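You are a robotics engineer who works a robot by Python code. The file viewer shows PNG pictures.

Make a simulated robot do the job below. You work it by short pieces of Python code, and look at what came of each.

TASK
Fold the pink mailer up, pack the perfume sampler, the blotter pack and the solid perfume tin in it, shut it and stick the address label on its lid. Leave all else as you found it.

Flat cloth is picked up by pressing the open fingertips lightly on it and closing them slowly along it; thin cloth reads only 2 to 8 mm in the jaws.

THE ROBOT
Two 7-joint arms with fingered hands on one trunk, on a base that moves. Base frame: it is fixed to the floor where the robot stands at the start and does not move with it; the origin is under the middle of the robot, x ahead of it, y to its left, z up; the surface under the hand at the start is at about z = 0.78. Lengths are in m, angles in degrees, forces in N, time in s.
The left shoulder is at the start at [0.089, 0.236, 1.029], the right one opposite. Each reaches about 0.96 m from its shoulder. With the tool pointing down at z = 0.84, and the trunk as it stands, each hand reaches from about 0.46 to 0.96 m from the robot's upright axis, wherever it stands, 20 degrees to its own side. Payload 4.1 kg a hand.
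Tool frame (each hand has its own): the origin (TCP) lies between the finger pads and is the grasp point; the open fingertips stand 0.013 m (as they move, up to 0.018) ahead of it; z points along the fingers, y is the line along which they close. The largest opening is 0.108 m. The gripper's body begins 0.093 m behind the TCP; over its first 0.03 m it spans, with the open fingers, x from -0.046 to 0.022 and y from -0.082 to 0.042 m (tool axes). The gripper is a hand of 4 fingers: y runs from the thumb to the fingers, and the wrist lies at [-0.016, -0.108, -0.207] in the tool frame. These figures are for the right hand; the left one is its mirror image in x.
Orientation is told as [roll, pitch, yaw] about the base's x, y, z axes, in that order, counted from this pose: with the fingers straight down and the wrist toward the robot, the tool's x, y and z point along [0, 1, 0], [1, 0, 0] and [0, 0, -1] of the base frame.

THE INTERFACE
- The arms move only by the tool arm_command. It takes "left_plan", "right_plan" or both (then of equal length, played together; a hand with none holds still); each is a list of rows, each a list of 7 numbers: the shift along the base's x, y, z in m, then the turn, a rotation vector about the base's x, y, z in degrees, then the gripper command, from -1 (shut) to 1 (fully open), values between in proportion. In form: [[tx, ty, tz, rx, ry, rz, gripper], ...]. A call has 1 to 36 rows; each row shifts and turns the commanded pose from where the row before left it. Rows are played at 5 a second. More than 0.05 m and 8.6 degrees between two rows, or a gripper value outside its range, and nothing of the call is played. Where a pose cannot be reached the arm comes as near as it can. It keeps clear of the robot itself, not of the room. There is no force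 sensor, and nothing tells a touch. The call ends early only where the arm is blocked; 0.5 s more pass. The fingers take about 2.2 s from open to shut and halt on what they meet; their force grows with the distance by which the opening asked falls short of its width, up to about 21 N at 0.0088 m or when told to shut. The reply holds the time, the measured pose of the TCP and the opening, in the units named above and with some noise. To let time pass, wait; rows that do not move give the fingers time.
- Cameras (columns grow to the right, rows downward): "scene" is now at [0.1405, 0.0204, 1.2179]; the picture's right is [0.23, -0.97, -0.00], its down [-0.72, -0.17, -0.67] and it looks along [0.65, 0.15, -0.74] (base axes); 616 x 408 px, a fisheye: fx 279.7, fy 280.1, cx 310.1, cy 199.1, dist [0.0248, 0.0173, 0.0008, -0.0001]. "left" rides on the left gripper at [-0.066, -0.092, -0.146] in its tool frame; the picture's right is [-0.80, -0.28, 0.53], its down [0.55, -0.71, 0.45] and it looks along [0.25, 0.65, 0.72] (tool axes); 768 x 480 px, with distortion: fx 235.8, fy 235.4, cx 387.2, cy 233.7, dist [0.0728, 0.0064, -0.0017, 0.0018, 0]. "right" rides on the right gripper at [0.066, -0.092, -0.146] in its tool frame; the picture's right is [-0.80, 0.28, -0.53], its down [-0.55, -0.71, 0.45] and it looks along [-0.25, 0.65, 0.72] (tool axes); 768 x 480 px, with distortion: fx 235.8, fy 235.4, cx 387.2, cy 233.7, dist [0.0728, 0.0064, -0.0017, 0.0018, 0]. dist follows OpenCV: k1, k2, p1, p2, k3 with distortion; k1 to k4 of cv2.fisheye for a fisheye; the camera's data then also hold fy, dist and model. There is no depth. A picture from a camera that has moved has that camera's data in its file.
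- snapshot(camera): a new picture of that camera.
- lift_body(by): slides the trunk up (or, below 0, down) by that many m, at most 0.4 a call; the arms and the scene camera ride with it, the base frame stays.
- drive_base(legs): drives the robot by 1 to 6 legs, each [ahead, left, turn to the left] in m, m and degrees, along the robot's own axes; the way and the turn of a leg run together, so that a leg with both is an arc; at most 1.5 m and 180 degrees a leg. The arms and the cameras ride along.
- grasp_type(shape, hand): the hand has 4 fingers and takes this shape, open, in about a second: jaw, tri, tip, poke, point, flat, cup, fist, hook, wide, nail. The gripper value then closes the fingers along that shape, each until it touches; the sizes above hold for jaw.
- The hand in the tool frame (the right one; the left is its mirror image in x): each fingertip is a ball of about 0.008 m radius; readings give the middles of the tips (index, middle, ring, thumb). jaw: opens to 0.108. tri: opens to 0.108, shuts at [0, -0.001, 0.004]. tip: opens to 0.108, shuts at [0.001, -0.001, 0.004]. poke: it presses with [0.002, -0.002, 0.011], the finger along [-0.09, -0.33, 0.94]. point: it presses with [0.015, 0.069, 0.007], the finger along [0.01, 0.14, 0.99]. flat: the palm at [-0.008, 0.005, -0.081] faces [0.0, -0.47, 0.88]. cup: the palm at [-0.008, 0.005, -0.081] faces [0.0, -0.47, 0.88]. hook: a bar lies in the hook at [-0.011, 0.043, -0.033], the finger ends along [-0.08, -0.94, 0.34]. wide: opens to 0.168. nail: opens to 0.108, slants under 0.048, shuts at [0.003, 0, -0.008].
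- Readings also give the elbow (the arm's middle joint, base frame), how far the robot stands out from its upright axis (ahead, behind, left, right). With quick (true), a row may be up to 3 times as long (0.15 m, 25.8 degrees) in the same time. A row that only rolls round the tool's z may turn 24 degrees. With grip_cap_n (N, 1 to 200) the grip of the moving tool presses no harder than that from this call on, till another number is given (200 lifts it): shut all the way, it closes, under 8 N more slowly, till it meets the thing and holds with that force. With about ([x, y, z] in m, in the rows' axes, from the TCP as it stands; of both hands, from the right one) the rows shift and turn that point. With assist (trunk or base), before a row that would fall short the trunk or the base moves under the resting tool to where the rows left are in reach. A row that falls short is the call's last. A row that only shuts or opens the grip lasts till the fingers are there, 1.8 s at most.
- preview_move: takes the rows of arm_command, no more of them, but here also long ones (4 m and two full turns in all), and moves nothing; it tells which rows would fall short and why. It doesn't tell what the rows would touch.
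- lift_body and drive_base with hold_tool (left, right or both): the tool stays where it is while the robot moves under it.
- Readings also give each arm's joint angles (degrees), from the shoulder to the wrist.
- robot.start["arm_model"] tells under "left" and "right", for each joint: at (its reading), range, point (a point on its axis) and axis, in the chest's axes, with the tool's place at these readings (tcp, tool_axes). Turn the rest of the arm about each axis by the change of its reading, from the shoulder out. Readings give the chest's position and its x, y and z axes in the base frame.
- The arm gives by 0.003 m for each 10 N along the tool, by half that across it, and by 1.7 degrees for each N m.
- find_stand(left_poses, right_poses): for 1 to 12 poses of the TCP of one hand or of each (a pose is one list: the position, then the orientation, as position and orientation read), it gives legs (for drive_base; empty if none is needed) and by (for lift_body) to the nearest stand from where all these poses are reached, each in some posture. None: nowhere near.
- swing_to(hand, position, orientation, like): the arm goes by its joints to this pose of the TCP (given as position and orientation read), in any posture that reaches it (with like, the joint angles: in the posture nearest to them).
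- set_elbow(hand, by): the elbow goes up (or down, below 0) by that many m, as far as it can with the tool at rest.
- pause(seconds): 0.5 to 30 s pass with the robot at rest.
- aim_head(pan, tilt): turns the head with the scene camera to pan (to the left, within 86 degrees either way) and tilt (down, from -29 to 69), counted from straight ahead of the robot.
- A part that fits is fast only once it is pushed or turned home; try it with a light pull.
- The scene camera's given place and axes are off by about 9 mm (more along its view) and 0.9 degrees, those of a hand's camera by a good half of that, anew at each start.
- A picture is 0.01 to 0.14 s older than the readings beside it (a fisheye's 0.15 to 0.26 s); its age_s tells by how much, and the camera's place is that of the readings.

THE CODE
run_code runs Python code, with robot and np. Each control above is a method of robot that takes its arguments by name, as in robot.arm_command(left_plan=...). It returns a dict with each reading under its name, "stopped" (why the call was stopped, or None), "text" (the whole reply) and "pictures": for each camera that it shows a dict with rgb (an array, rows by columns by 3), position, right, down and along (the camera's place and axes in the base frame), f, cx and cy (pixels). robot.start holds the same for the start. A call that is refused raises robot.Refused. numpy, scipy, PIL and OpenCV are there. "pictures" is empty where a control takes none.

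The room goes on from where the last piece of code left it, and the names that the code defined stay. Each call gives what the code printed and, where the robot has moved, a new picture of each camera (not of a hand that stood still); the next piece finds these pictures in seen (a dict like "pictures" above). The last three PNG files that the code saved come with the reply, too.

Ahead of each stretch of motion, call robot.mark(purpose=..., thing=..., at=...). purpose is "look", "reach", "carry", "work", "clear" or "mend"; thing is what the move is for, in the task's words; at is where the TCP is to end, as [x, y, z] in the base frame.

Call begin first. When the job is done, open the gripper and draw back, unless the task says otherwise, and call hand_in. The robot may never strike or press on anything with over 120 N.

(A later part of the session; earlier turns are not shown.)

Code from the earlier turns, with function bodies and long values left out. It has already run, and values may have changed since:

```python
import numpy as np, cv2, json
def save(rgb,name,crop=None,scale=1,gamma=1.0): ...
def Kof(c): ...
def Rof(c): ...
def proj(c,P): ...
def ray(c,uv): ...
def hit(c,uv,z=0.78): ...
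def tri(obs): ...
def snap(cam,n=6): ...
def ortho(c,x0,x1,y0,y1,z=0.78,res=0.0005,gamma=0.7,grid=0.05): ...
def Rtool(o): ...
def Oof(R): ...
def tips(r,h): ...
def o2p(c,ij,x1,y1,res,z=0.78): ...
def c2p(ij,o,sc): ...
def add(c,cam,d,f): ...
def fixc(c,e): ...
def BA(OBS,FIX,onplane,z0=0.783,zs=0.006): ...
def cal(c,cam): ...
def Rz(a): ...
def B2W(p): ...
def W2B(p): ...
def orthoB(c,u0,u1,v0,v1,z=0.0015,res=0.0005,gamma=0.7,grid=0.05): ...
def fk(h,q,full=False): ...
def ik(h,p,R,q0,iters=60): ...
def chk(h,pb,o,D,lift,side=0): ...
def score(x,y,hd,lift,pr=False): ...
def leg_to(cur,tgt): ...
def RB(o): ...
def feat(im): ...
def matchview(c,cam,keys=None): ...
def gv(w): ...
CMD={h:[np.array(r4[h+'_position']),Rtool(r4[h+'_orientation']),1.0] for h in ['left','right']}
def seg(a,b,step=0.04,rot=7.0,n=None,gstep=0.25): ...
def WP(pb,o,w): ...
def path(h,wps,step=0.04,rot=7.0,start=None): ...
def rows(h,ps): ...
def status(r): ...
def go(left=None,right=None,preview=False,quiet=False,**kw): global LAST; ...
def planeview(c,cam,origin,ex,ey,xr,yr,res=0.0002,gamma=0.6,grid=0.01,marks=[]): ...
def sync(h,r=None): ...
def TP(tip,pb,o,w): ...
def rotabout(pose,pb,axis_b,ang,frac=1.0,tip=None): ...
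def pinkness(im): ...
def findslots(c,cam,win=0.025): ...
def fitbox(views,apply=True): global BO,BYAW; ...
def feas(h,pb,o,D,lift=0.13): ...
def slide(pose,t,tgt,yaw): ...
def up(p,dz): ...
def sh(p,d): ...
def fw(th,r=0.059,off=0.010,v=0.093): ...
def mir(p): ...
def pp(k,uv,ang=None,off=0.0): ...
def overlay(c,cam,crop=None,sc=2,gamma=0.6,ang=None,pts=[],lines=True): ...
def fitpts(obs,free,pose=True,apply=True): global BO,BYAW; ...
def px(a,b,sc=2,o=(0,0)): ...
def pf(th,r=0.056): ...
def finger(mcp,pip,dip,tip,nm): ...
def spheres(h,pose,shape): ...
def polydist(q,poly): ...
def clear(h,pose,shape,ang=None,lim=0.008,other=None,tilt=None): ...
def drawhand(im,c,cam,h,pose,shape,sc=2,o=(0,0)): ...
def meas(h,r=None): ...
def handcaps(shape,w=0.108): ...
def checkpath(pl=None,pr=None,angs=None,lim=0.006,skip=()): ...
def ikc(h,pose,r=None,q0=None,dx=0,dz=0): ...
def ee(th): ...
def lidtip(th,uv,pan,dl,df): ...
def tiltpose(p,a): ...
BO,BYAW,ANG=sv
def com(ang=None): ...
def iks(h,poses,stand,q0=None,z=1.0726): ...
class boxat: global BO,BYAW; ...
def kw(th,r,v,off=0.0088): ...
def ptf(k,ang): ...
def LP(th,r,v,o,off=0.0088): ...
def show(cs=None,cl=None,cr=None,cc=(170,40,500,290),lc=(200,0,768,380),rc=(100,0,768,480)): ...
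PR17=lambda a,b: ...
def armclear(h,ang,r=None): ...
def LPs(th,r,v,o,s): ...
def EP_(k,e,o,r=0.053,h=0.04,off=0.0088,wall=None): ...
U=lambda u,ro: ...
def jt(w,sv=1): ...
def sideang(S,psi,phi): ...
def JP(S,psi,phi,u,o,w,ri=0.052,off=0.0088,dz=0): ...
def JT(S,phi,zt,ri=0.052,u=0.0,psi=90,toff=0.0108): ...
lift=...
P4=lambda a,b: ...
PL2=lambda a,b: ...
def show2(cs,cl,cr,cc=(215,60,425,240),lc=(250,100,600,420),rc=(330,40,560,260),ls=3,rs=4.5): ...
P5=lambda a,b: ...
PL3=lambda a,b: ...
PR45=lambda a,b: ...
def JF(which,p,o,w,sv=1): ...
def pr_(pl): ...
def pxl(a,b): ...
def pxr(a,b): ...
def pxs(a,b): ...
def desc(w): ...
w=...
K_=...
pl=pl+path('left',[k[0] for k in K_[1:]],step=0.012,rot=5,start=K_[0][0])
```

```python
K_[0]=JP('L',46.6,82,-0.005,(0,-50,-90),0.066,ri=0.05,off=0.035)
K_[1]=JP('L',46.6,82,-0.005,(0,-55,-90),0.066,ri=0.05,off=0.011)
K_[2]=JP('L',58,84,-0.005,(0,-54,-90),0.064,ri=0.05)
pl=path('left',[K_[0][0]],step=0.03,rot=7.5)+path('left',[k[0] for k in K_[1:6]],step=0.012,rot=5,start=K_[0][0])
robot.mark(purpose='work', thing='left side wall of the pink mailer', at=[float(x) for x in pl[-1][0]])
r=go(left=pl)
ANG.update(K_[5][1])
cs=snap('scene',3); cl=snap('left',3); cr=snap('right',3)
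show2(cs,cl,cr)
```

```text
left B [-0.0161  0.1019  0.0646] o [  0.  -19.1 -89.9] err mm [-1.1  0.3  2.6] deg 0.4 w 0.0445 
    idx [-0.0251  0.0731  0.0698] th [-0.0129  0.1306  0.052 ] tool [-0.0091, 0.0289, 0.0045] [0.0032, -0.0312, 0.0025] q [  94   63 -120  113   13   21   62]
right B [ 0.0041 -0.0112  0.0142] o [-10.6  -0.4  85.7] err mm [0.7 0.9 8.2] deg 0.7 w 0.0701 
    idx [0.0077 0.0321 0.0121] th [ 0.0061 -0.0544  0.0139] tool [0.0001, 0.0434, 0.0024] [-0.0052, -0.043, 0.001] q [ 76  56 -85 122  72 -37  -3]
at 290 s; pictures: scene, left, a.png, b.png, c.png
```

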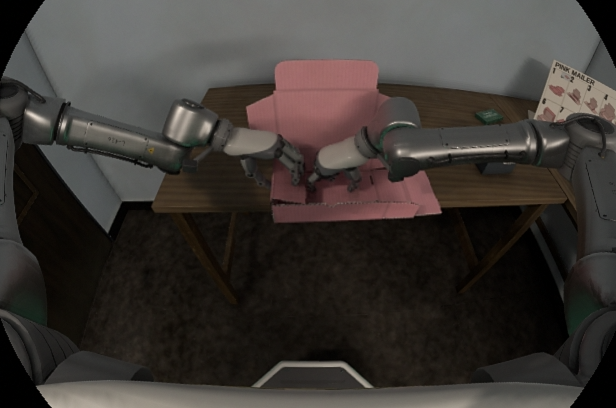

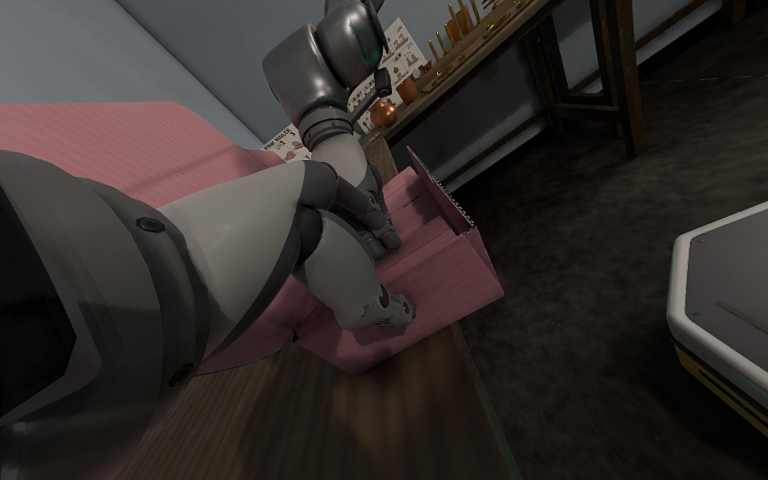

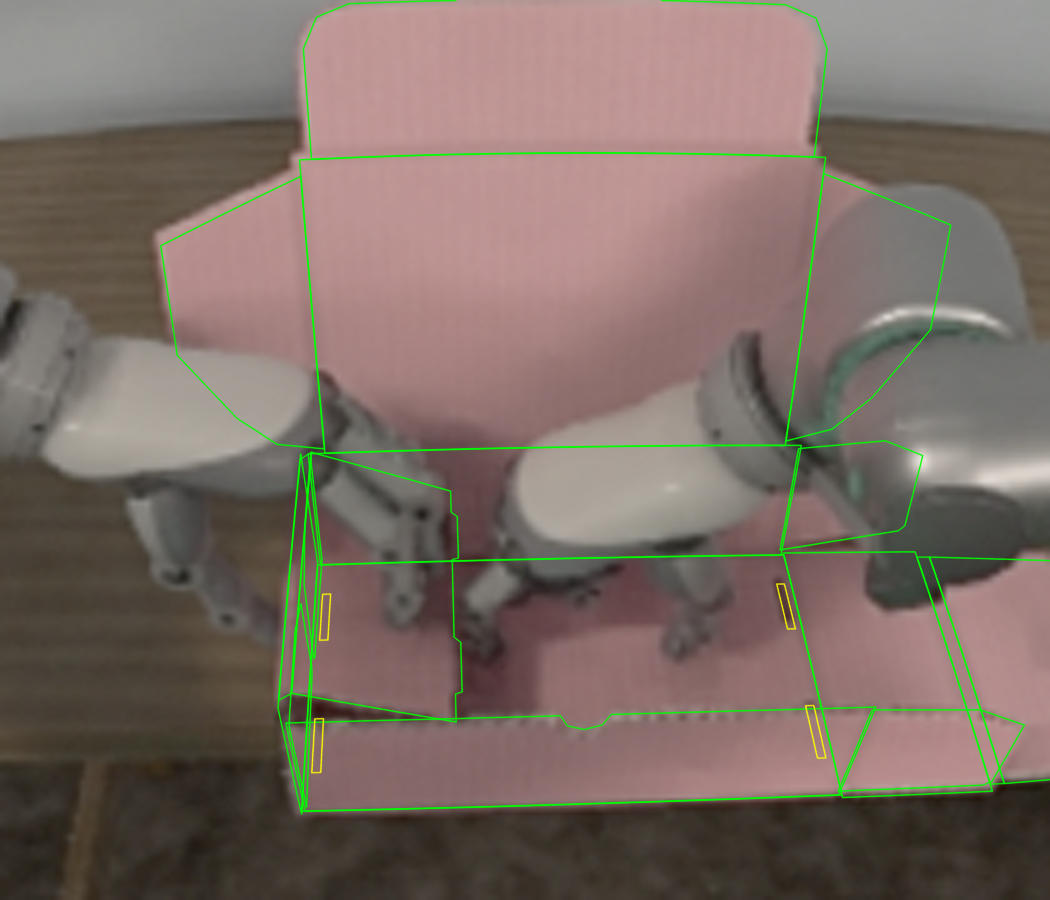

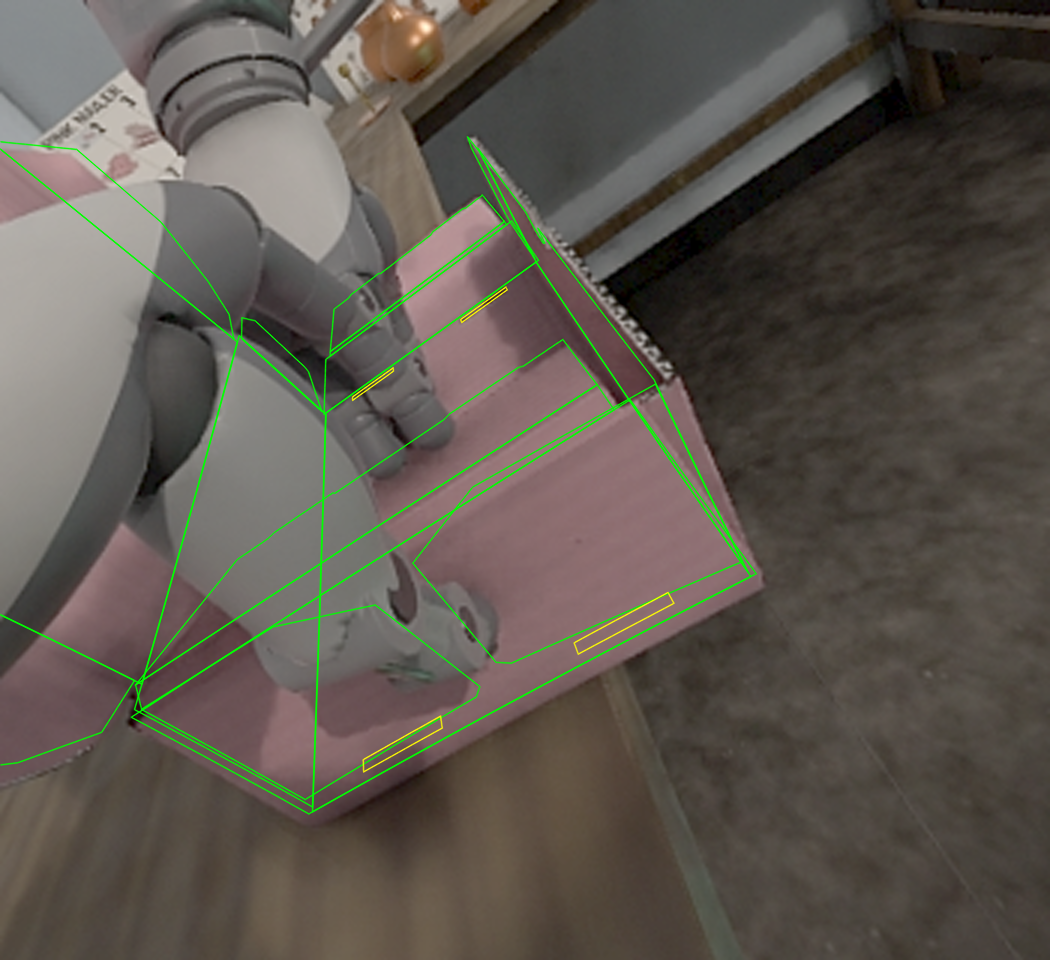

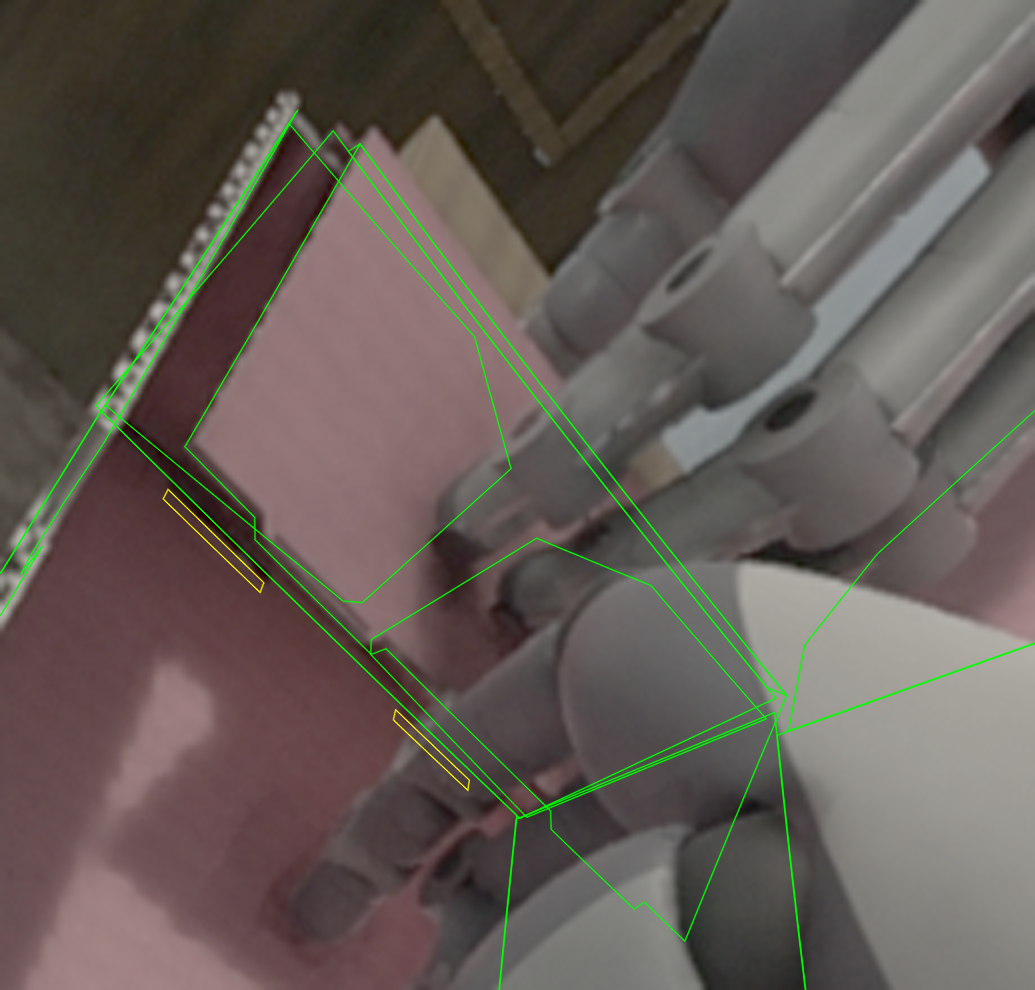

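```python
K2=[JT('L',130,.044,.046,u=-0.005,psi=88.5),JT('L',140,.039,.047,u=-0.005,psi=88.5)]
pl=path('left',[k[0] for k in K2],step=0.006,rot=4)
r=go(left=pl)
ANG.update(K2[-1][1])
cs=snap('scene',3); cl=snap('left',3); cr=snap('right',3)
show2(cs,cl,cr)
```

```text
left B [-0.017   0.105   0.0483] o [ -0.2  -8.2 -89.6] err mm [-2.   0.3  2.1] deg 0.4 w 0.0378 
    idx [-0.0248  0.0799  0.0477] th [-0.0156  0.1298  0.0416] tool [-0.0079, 0.0247, 0.0042] [0.0016, -0.0255, 0.0031] q [ 105   57 -131  112   11   18   69]
right B [ 0.0048 -0.01    0.0151] o [-10.5  -0.6  85.7] err mm [1.4 2.1 9.1] deg 0.8 w 0.0703 
    idx [0.0082 0.0322 0.0115] th [ 0.0059 -0.0526  0.0133] tool [0.0005, 0.0423, 0.004] [-0.004, -0.0425, 0.0021] q [ 76  56 -85 122  72 -37  -3]
at 292 s; pictures: scene, left, a.png, b.png, c.png
```

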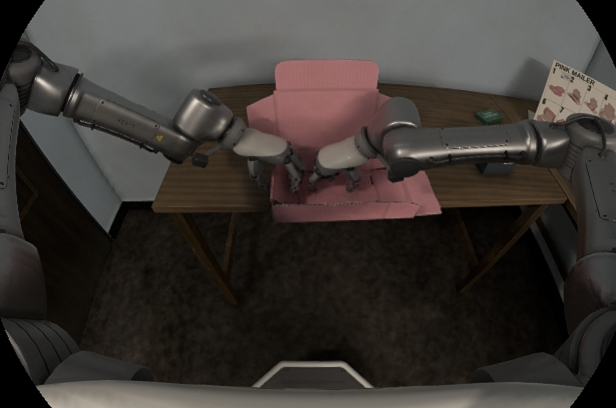

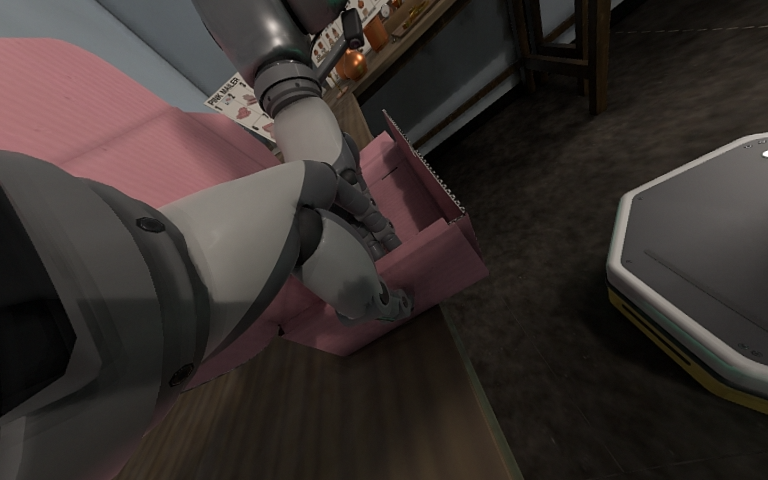

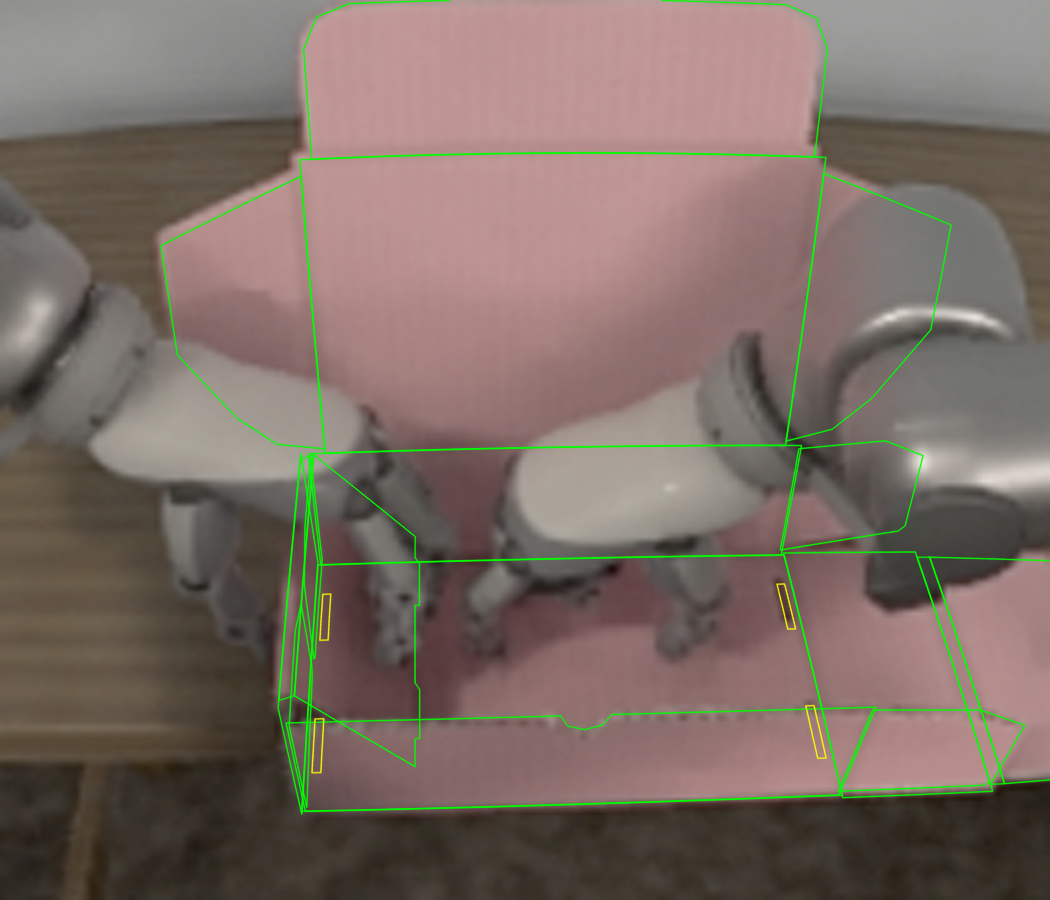

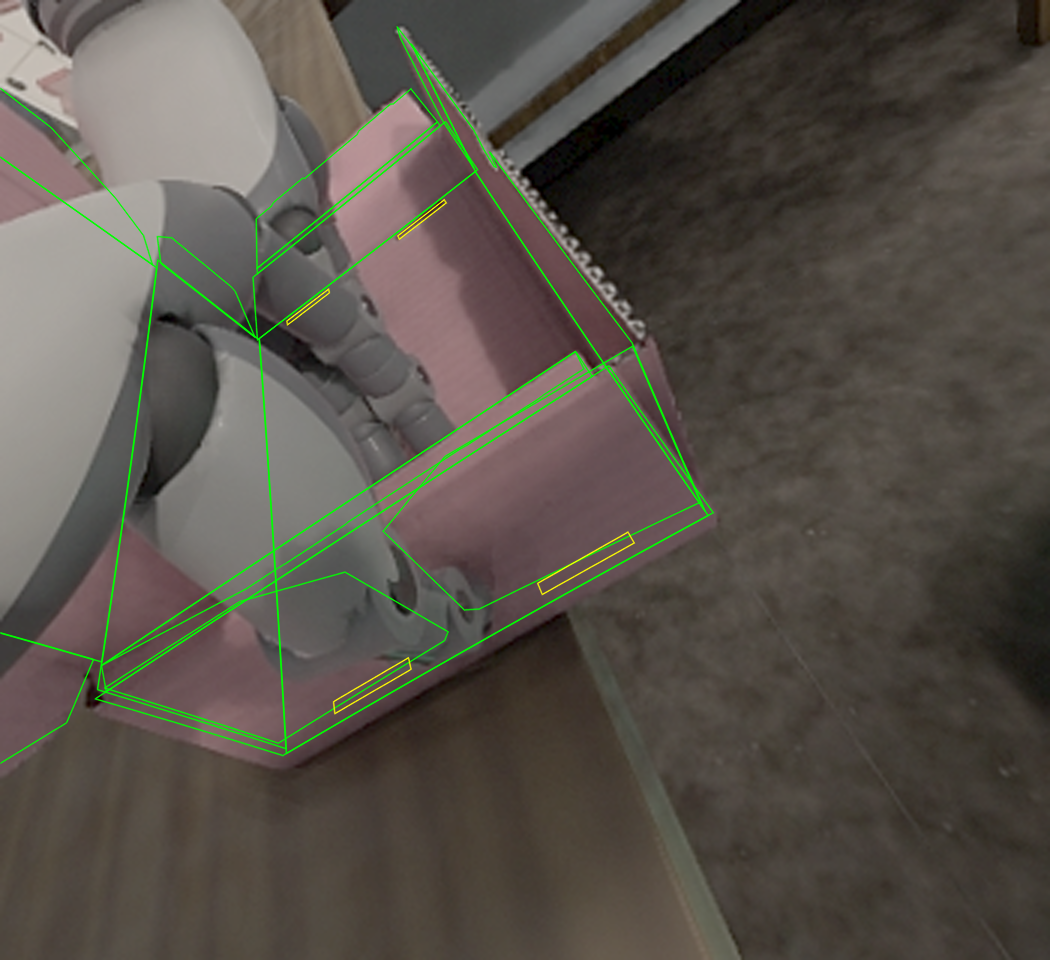

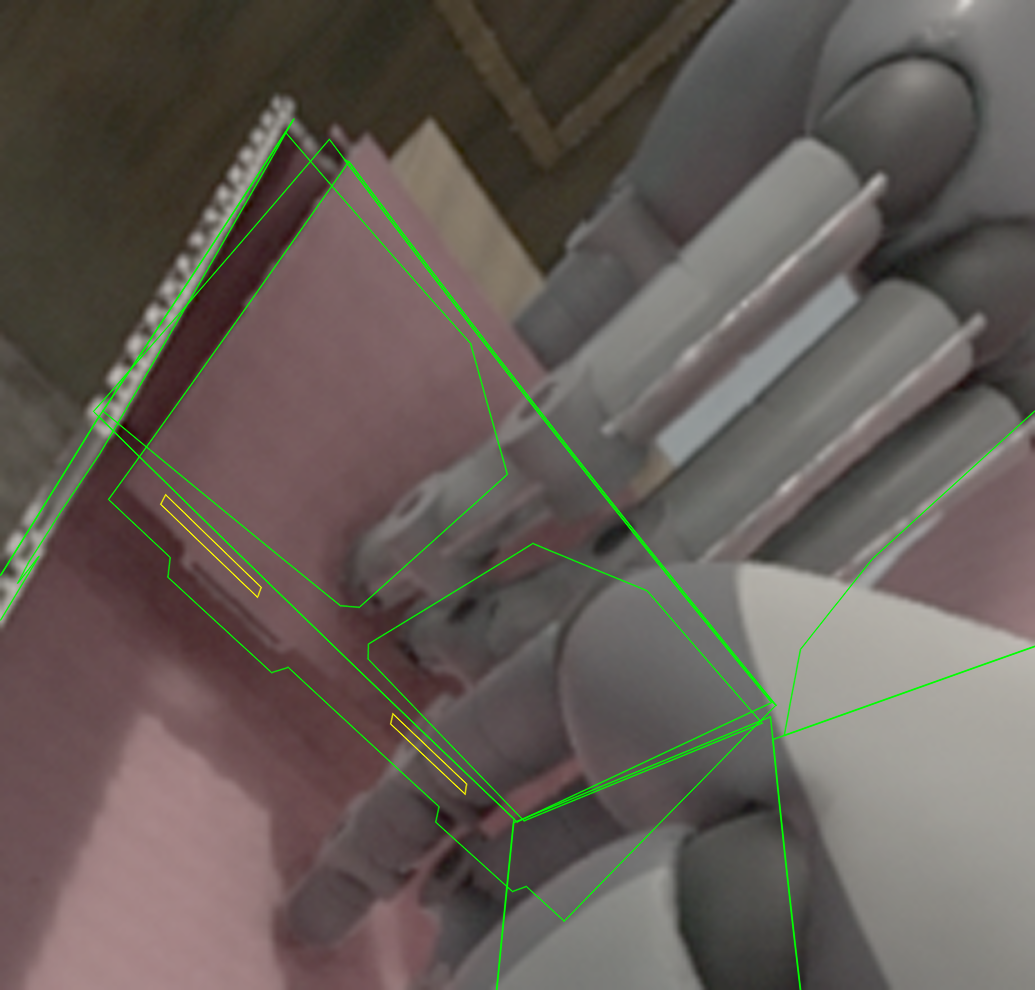

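```python
K2=[JT('L',150,.034,.047,u=-0.005,psi=88.5),JT('L',160,.028,.048,u=-0.005,psi=88.5)]
pl=path('left',[k[0] for k in K2],step=0.005,rot=4)
r=go(left=pl)
ANG.update(K2[-1][1])
cs=snap('scene',3); cl=snap('left',3); cr=snap('right',3)
show2(cs,cl,cr)
```

```text
left B [-0.0162  0.11    0.0378] o [  0.   -7.3 -89.9] err mm [-1.2 -0.3  3.8] deg 0.4 w 0.0305 
    idx [-0.0252  0.0886  0.0369] th [-0.0158  0.1288  0.0338] tool [-0.0091, 0.0211, 0.0036] [0.0004, -0.0191, 0.0016] q [ 104   57 -131  112   10   18   69]
right B [ 0.0048 -0.0103  0.0146] o [-10.8  -0.4  85.5] err mm [1.4 1.8 8.6] deg 0.9 w 0.0695 
    idx [0.0083 0.031  0.0131] th [ 0.006  -0.0549  0.0138] tool [0.0001, 0.0414, 0.0018] [-0.0045, -0.0444, 0.0014] q [ 76  56 -85 122  72 -37  -3]
at 293 s; pictures: scene, left, a.png, b.png, c.png
```

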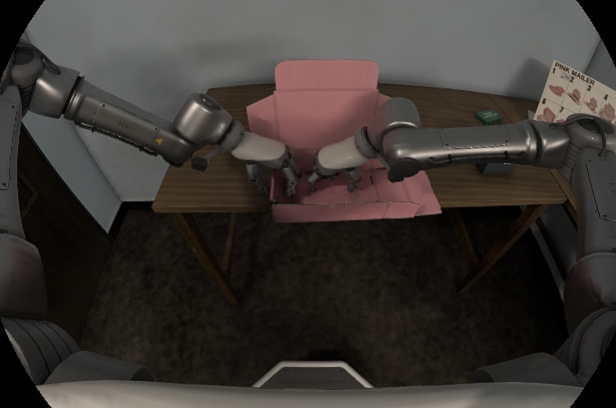

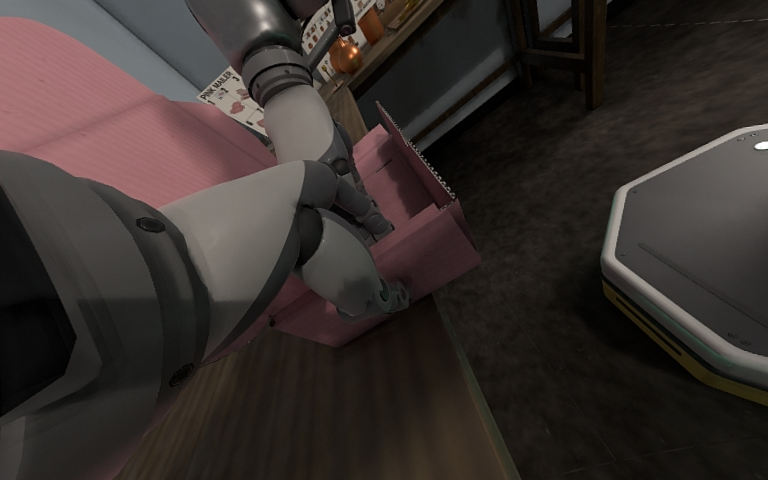

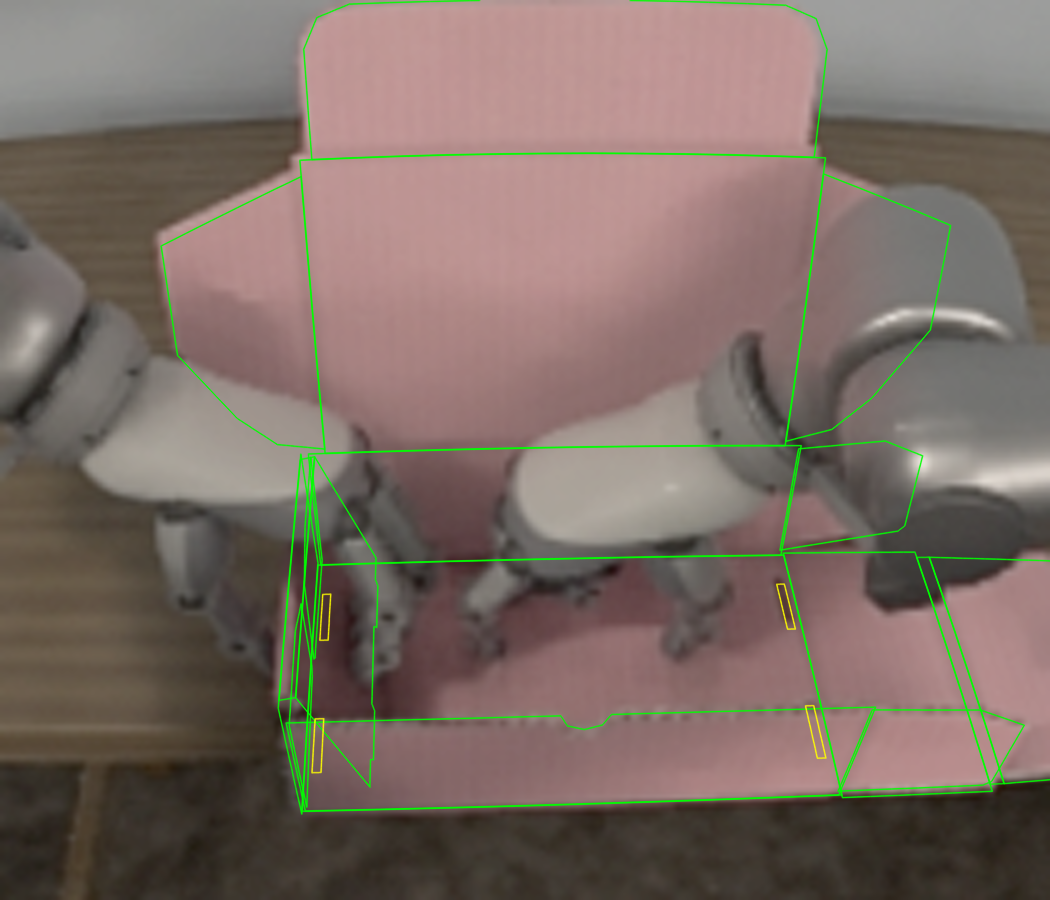

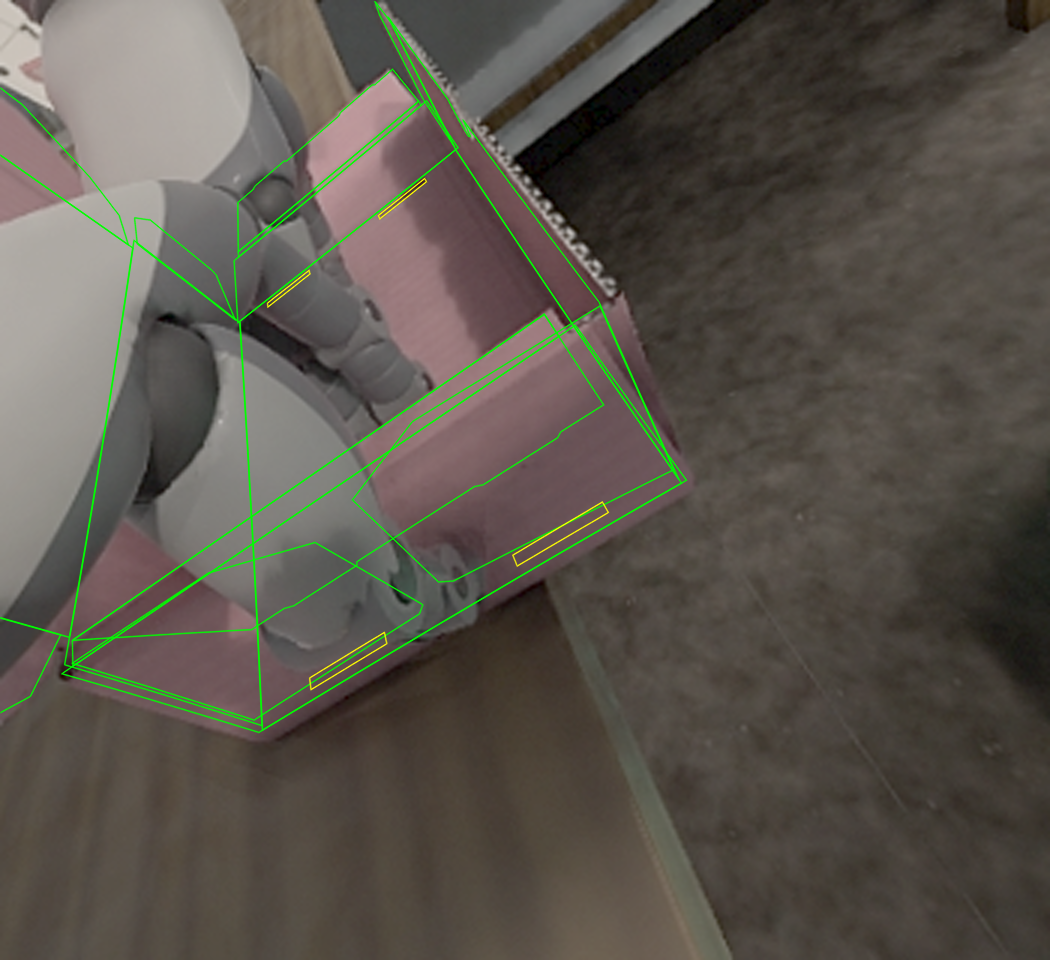

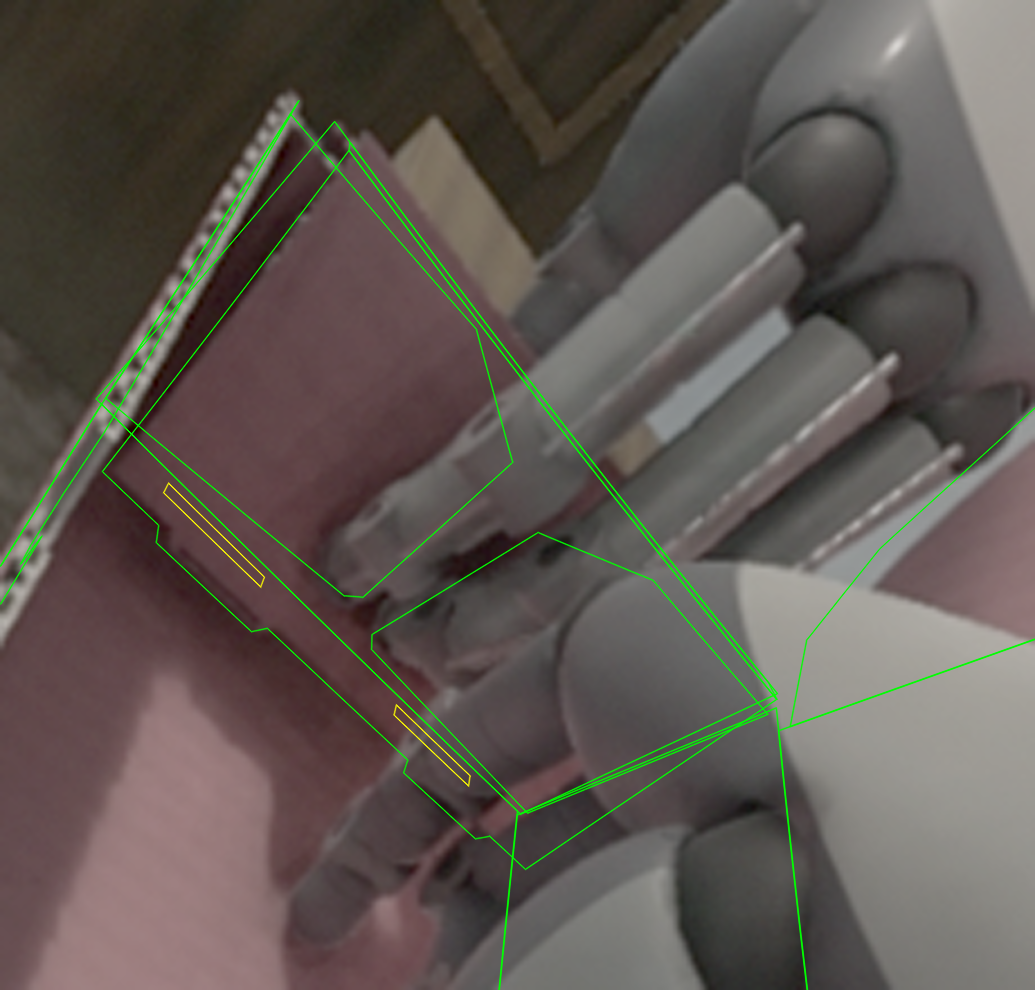

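```python
K2=[JT('L',170,.022,.049,u=-0.005,psi=89),JT('L',179,.022,.050,u=-0.005,psi=90)]
for k in K2: print(desc(k[0]))
w3=WP((-0.015,0.1165,0.024),(0,-2,-90),0.006)
pl=path('left',[K2[0][0],w3+[dict(n=4)]],step=0.005,rot=4)
pl+= [pl[-1]]*2
r=go(left=pl)
ANG.update(oL=90,sL=90,iL=90)
cs=snap('scene',3); cl=snap('left',3); cr=snap('right',3)
show2(cs,cl,cr)
```

```text
(array([-0.015 ,  0.1138,  0.0283]), array([  0. ,  -9.7, -89.3]), 0.0202)
(array([-0.015 ,  0.1168,  0.0264]), array([  0. ,  -3.6, -89.3]), 0.0125)
left B [-0.0147  0.1129  0.0353] o [  0.2  -2.7 -90. ] err mm [ 0.3 -3.6 11.3] deg 0.7 w 0.0265 
    idx [-0.023   0.0927  0.0322] th [-0.0147  0.1288  0.0338] tool [-0.0083, 0.02, 0.004] [0.0, -0.016, 0.0007] q [ 108   54 -136  111   10   17   71]
right B [ 0.0039 -0.0118  0.0133] o [-10.7  -0.7  85.6] err mm [0.5 0.2 7.3] deg 1.0 w 0.0704 
    idx [0.008  0.0309 0.0112] th [ 0.0048 -0.0556  0.011 ] tool [-0.0003, 0.0429, 0.0027] [-0.0039, -0.0436, 0.0025] q [ 76  56 -85 122  72 -37  -3]
at 295 s; pictures: scene, left, a.png, b.png, c.png
```

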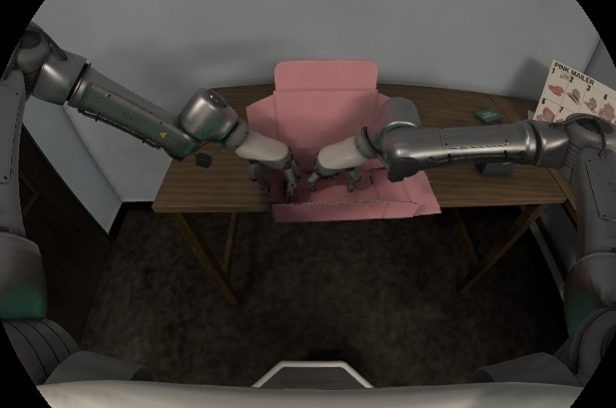

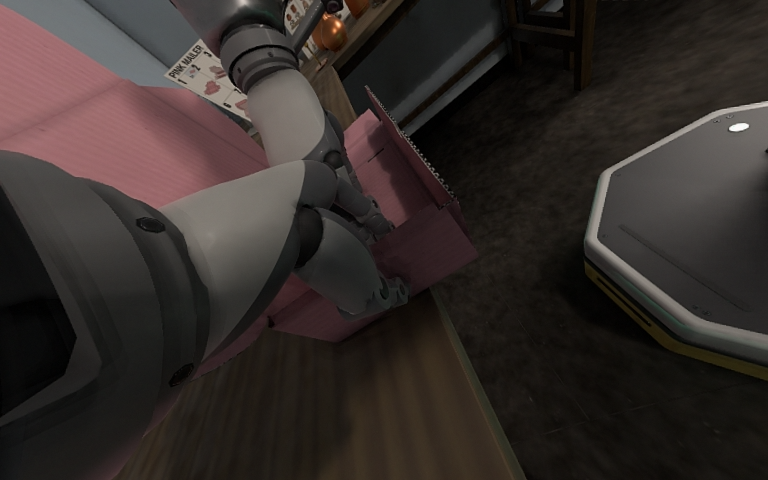

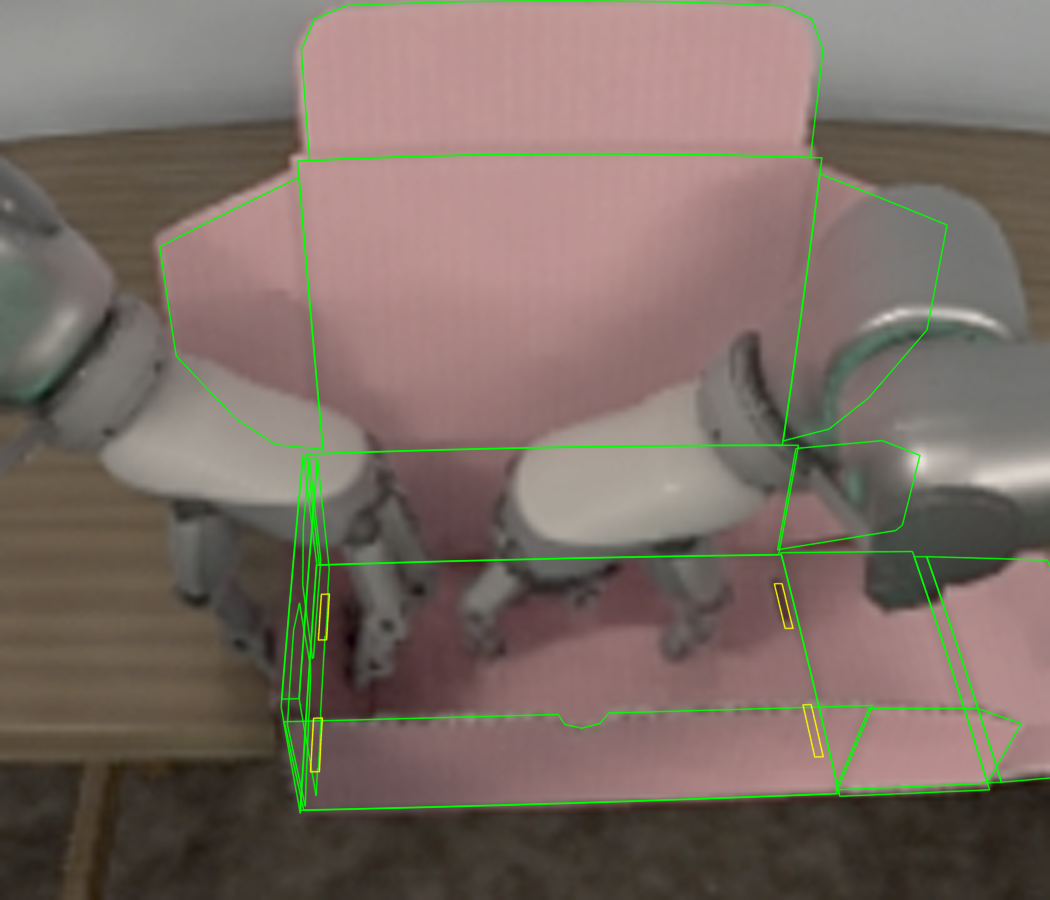

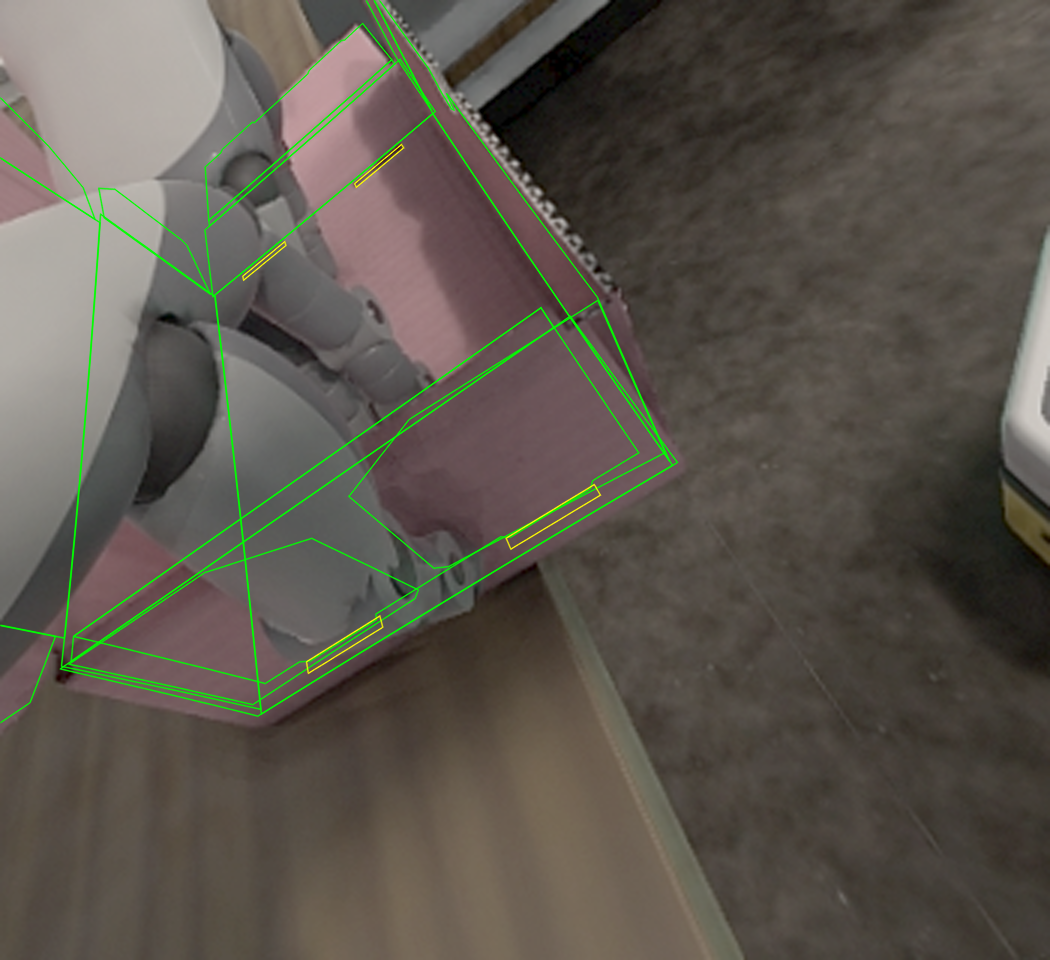

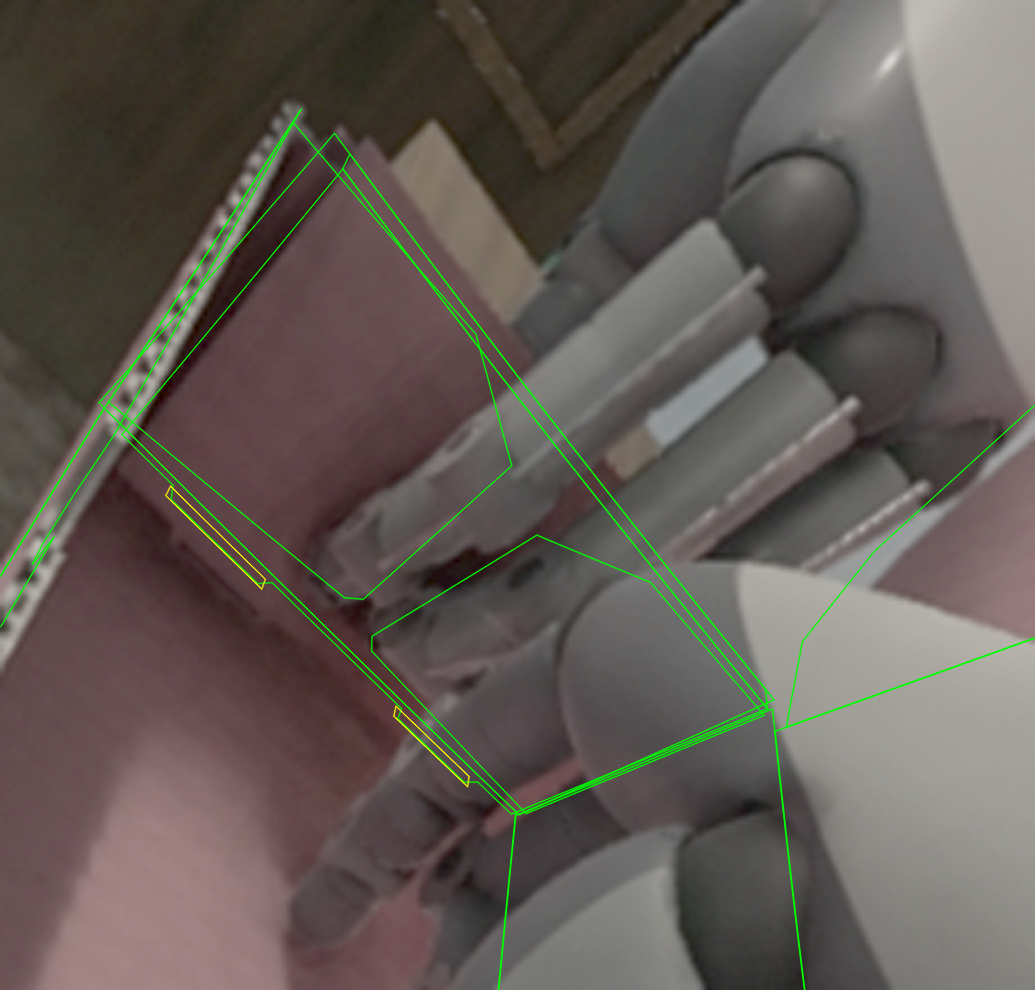

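```python
from PIL import Image
def zoom(c,box,sc,name,gamma=0.55):
    im=np.asarray(c['rgb'],float)/255
    x0,y0,x1,y1=box
    a=im[y0:y1,x0:x1]
    a=(a/np.percentile(a,99.5)).clip(0,1)**gamma
    Image.fromarray((a*255).astype(np.uint8)).resize((int((x1-x0)*sc),int((y1-y0)*sc)),Image.LANCZOS).save(name)
cr=snap('right',8); cl=snap('left',8); cs=snap('scene',8)
zoom(cr,(335,50,455,200),8,'a.png')
zoom(cl,(380,150,500,300),8,'b.png')
zoom(cl,(230,270,330,360),9,'c.png')
r=robot.pause(seconds=0.5); status(r)
```

```text
left B [-0.0147  0.1129  0.0353] o [  0.2  -2.7 -90. ] err mm [ 0.3 -3.6 11.3] deg 0.7 w 0.0265 
    idx [-0.023   0.0927  0.0322] th [-0.0147  0.1288  0.0338] tool [-0.0083, 0.02, 0.004] [0.0, -0.016, 0.0007] q [ 108   54 -136  111   10   17   71]
right B [ 0.004  -0.0118  0.0133] o [-10.7  -0.7  85.5] err mm [0.6 0.2 7.3] deg 1.0 w 0.0702 
    idx [0.0082 0.0309 0.0112] th [ 0.0048 -0.0556  0.011 ] tool [-0.0003, 0.0429, 0.0027] [-0.0039, -0.0436, 0.0025] q [ 76  56 -85 122  72 -37  -3]
at 296 s; pictures: scene, a.png, b.png, c.png
```

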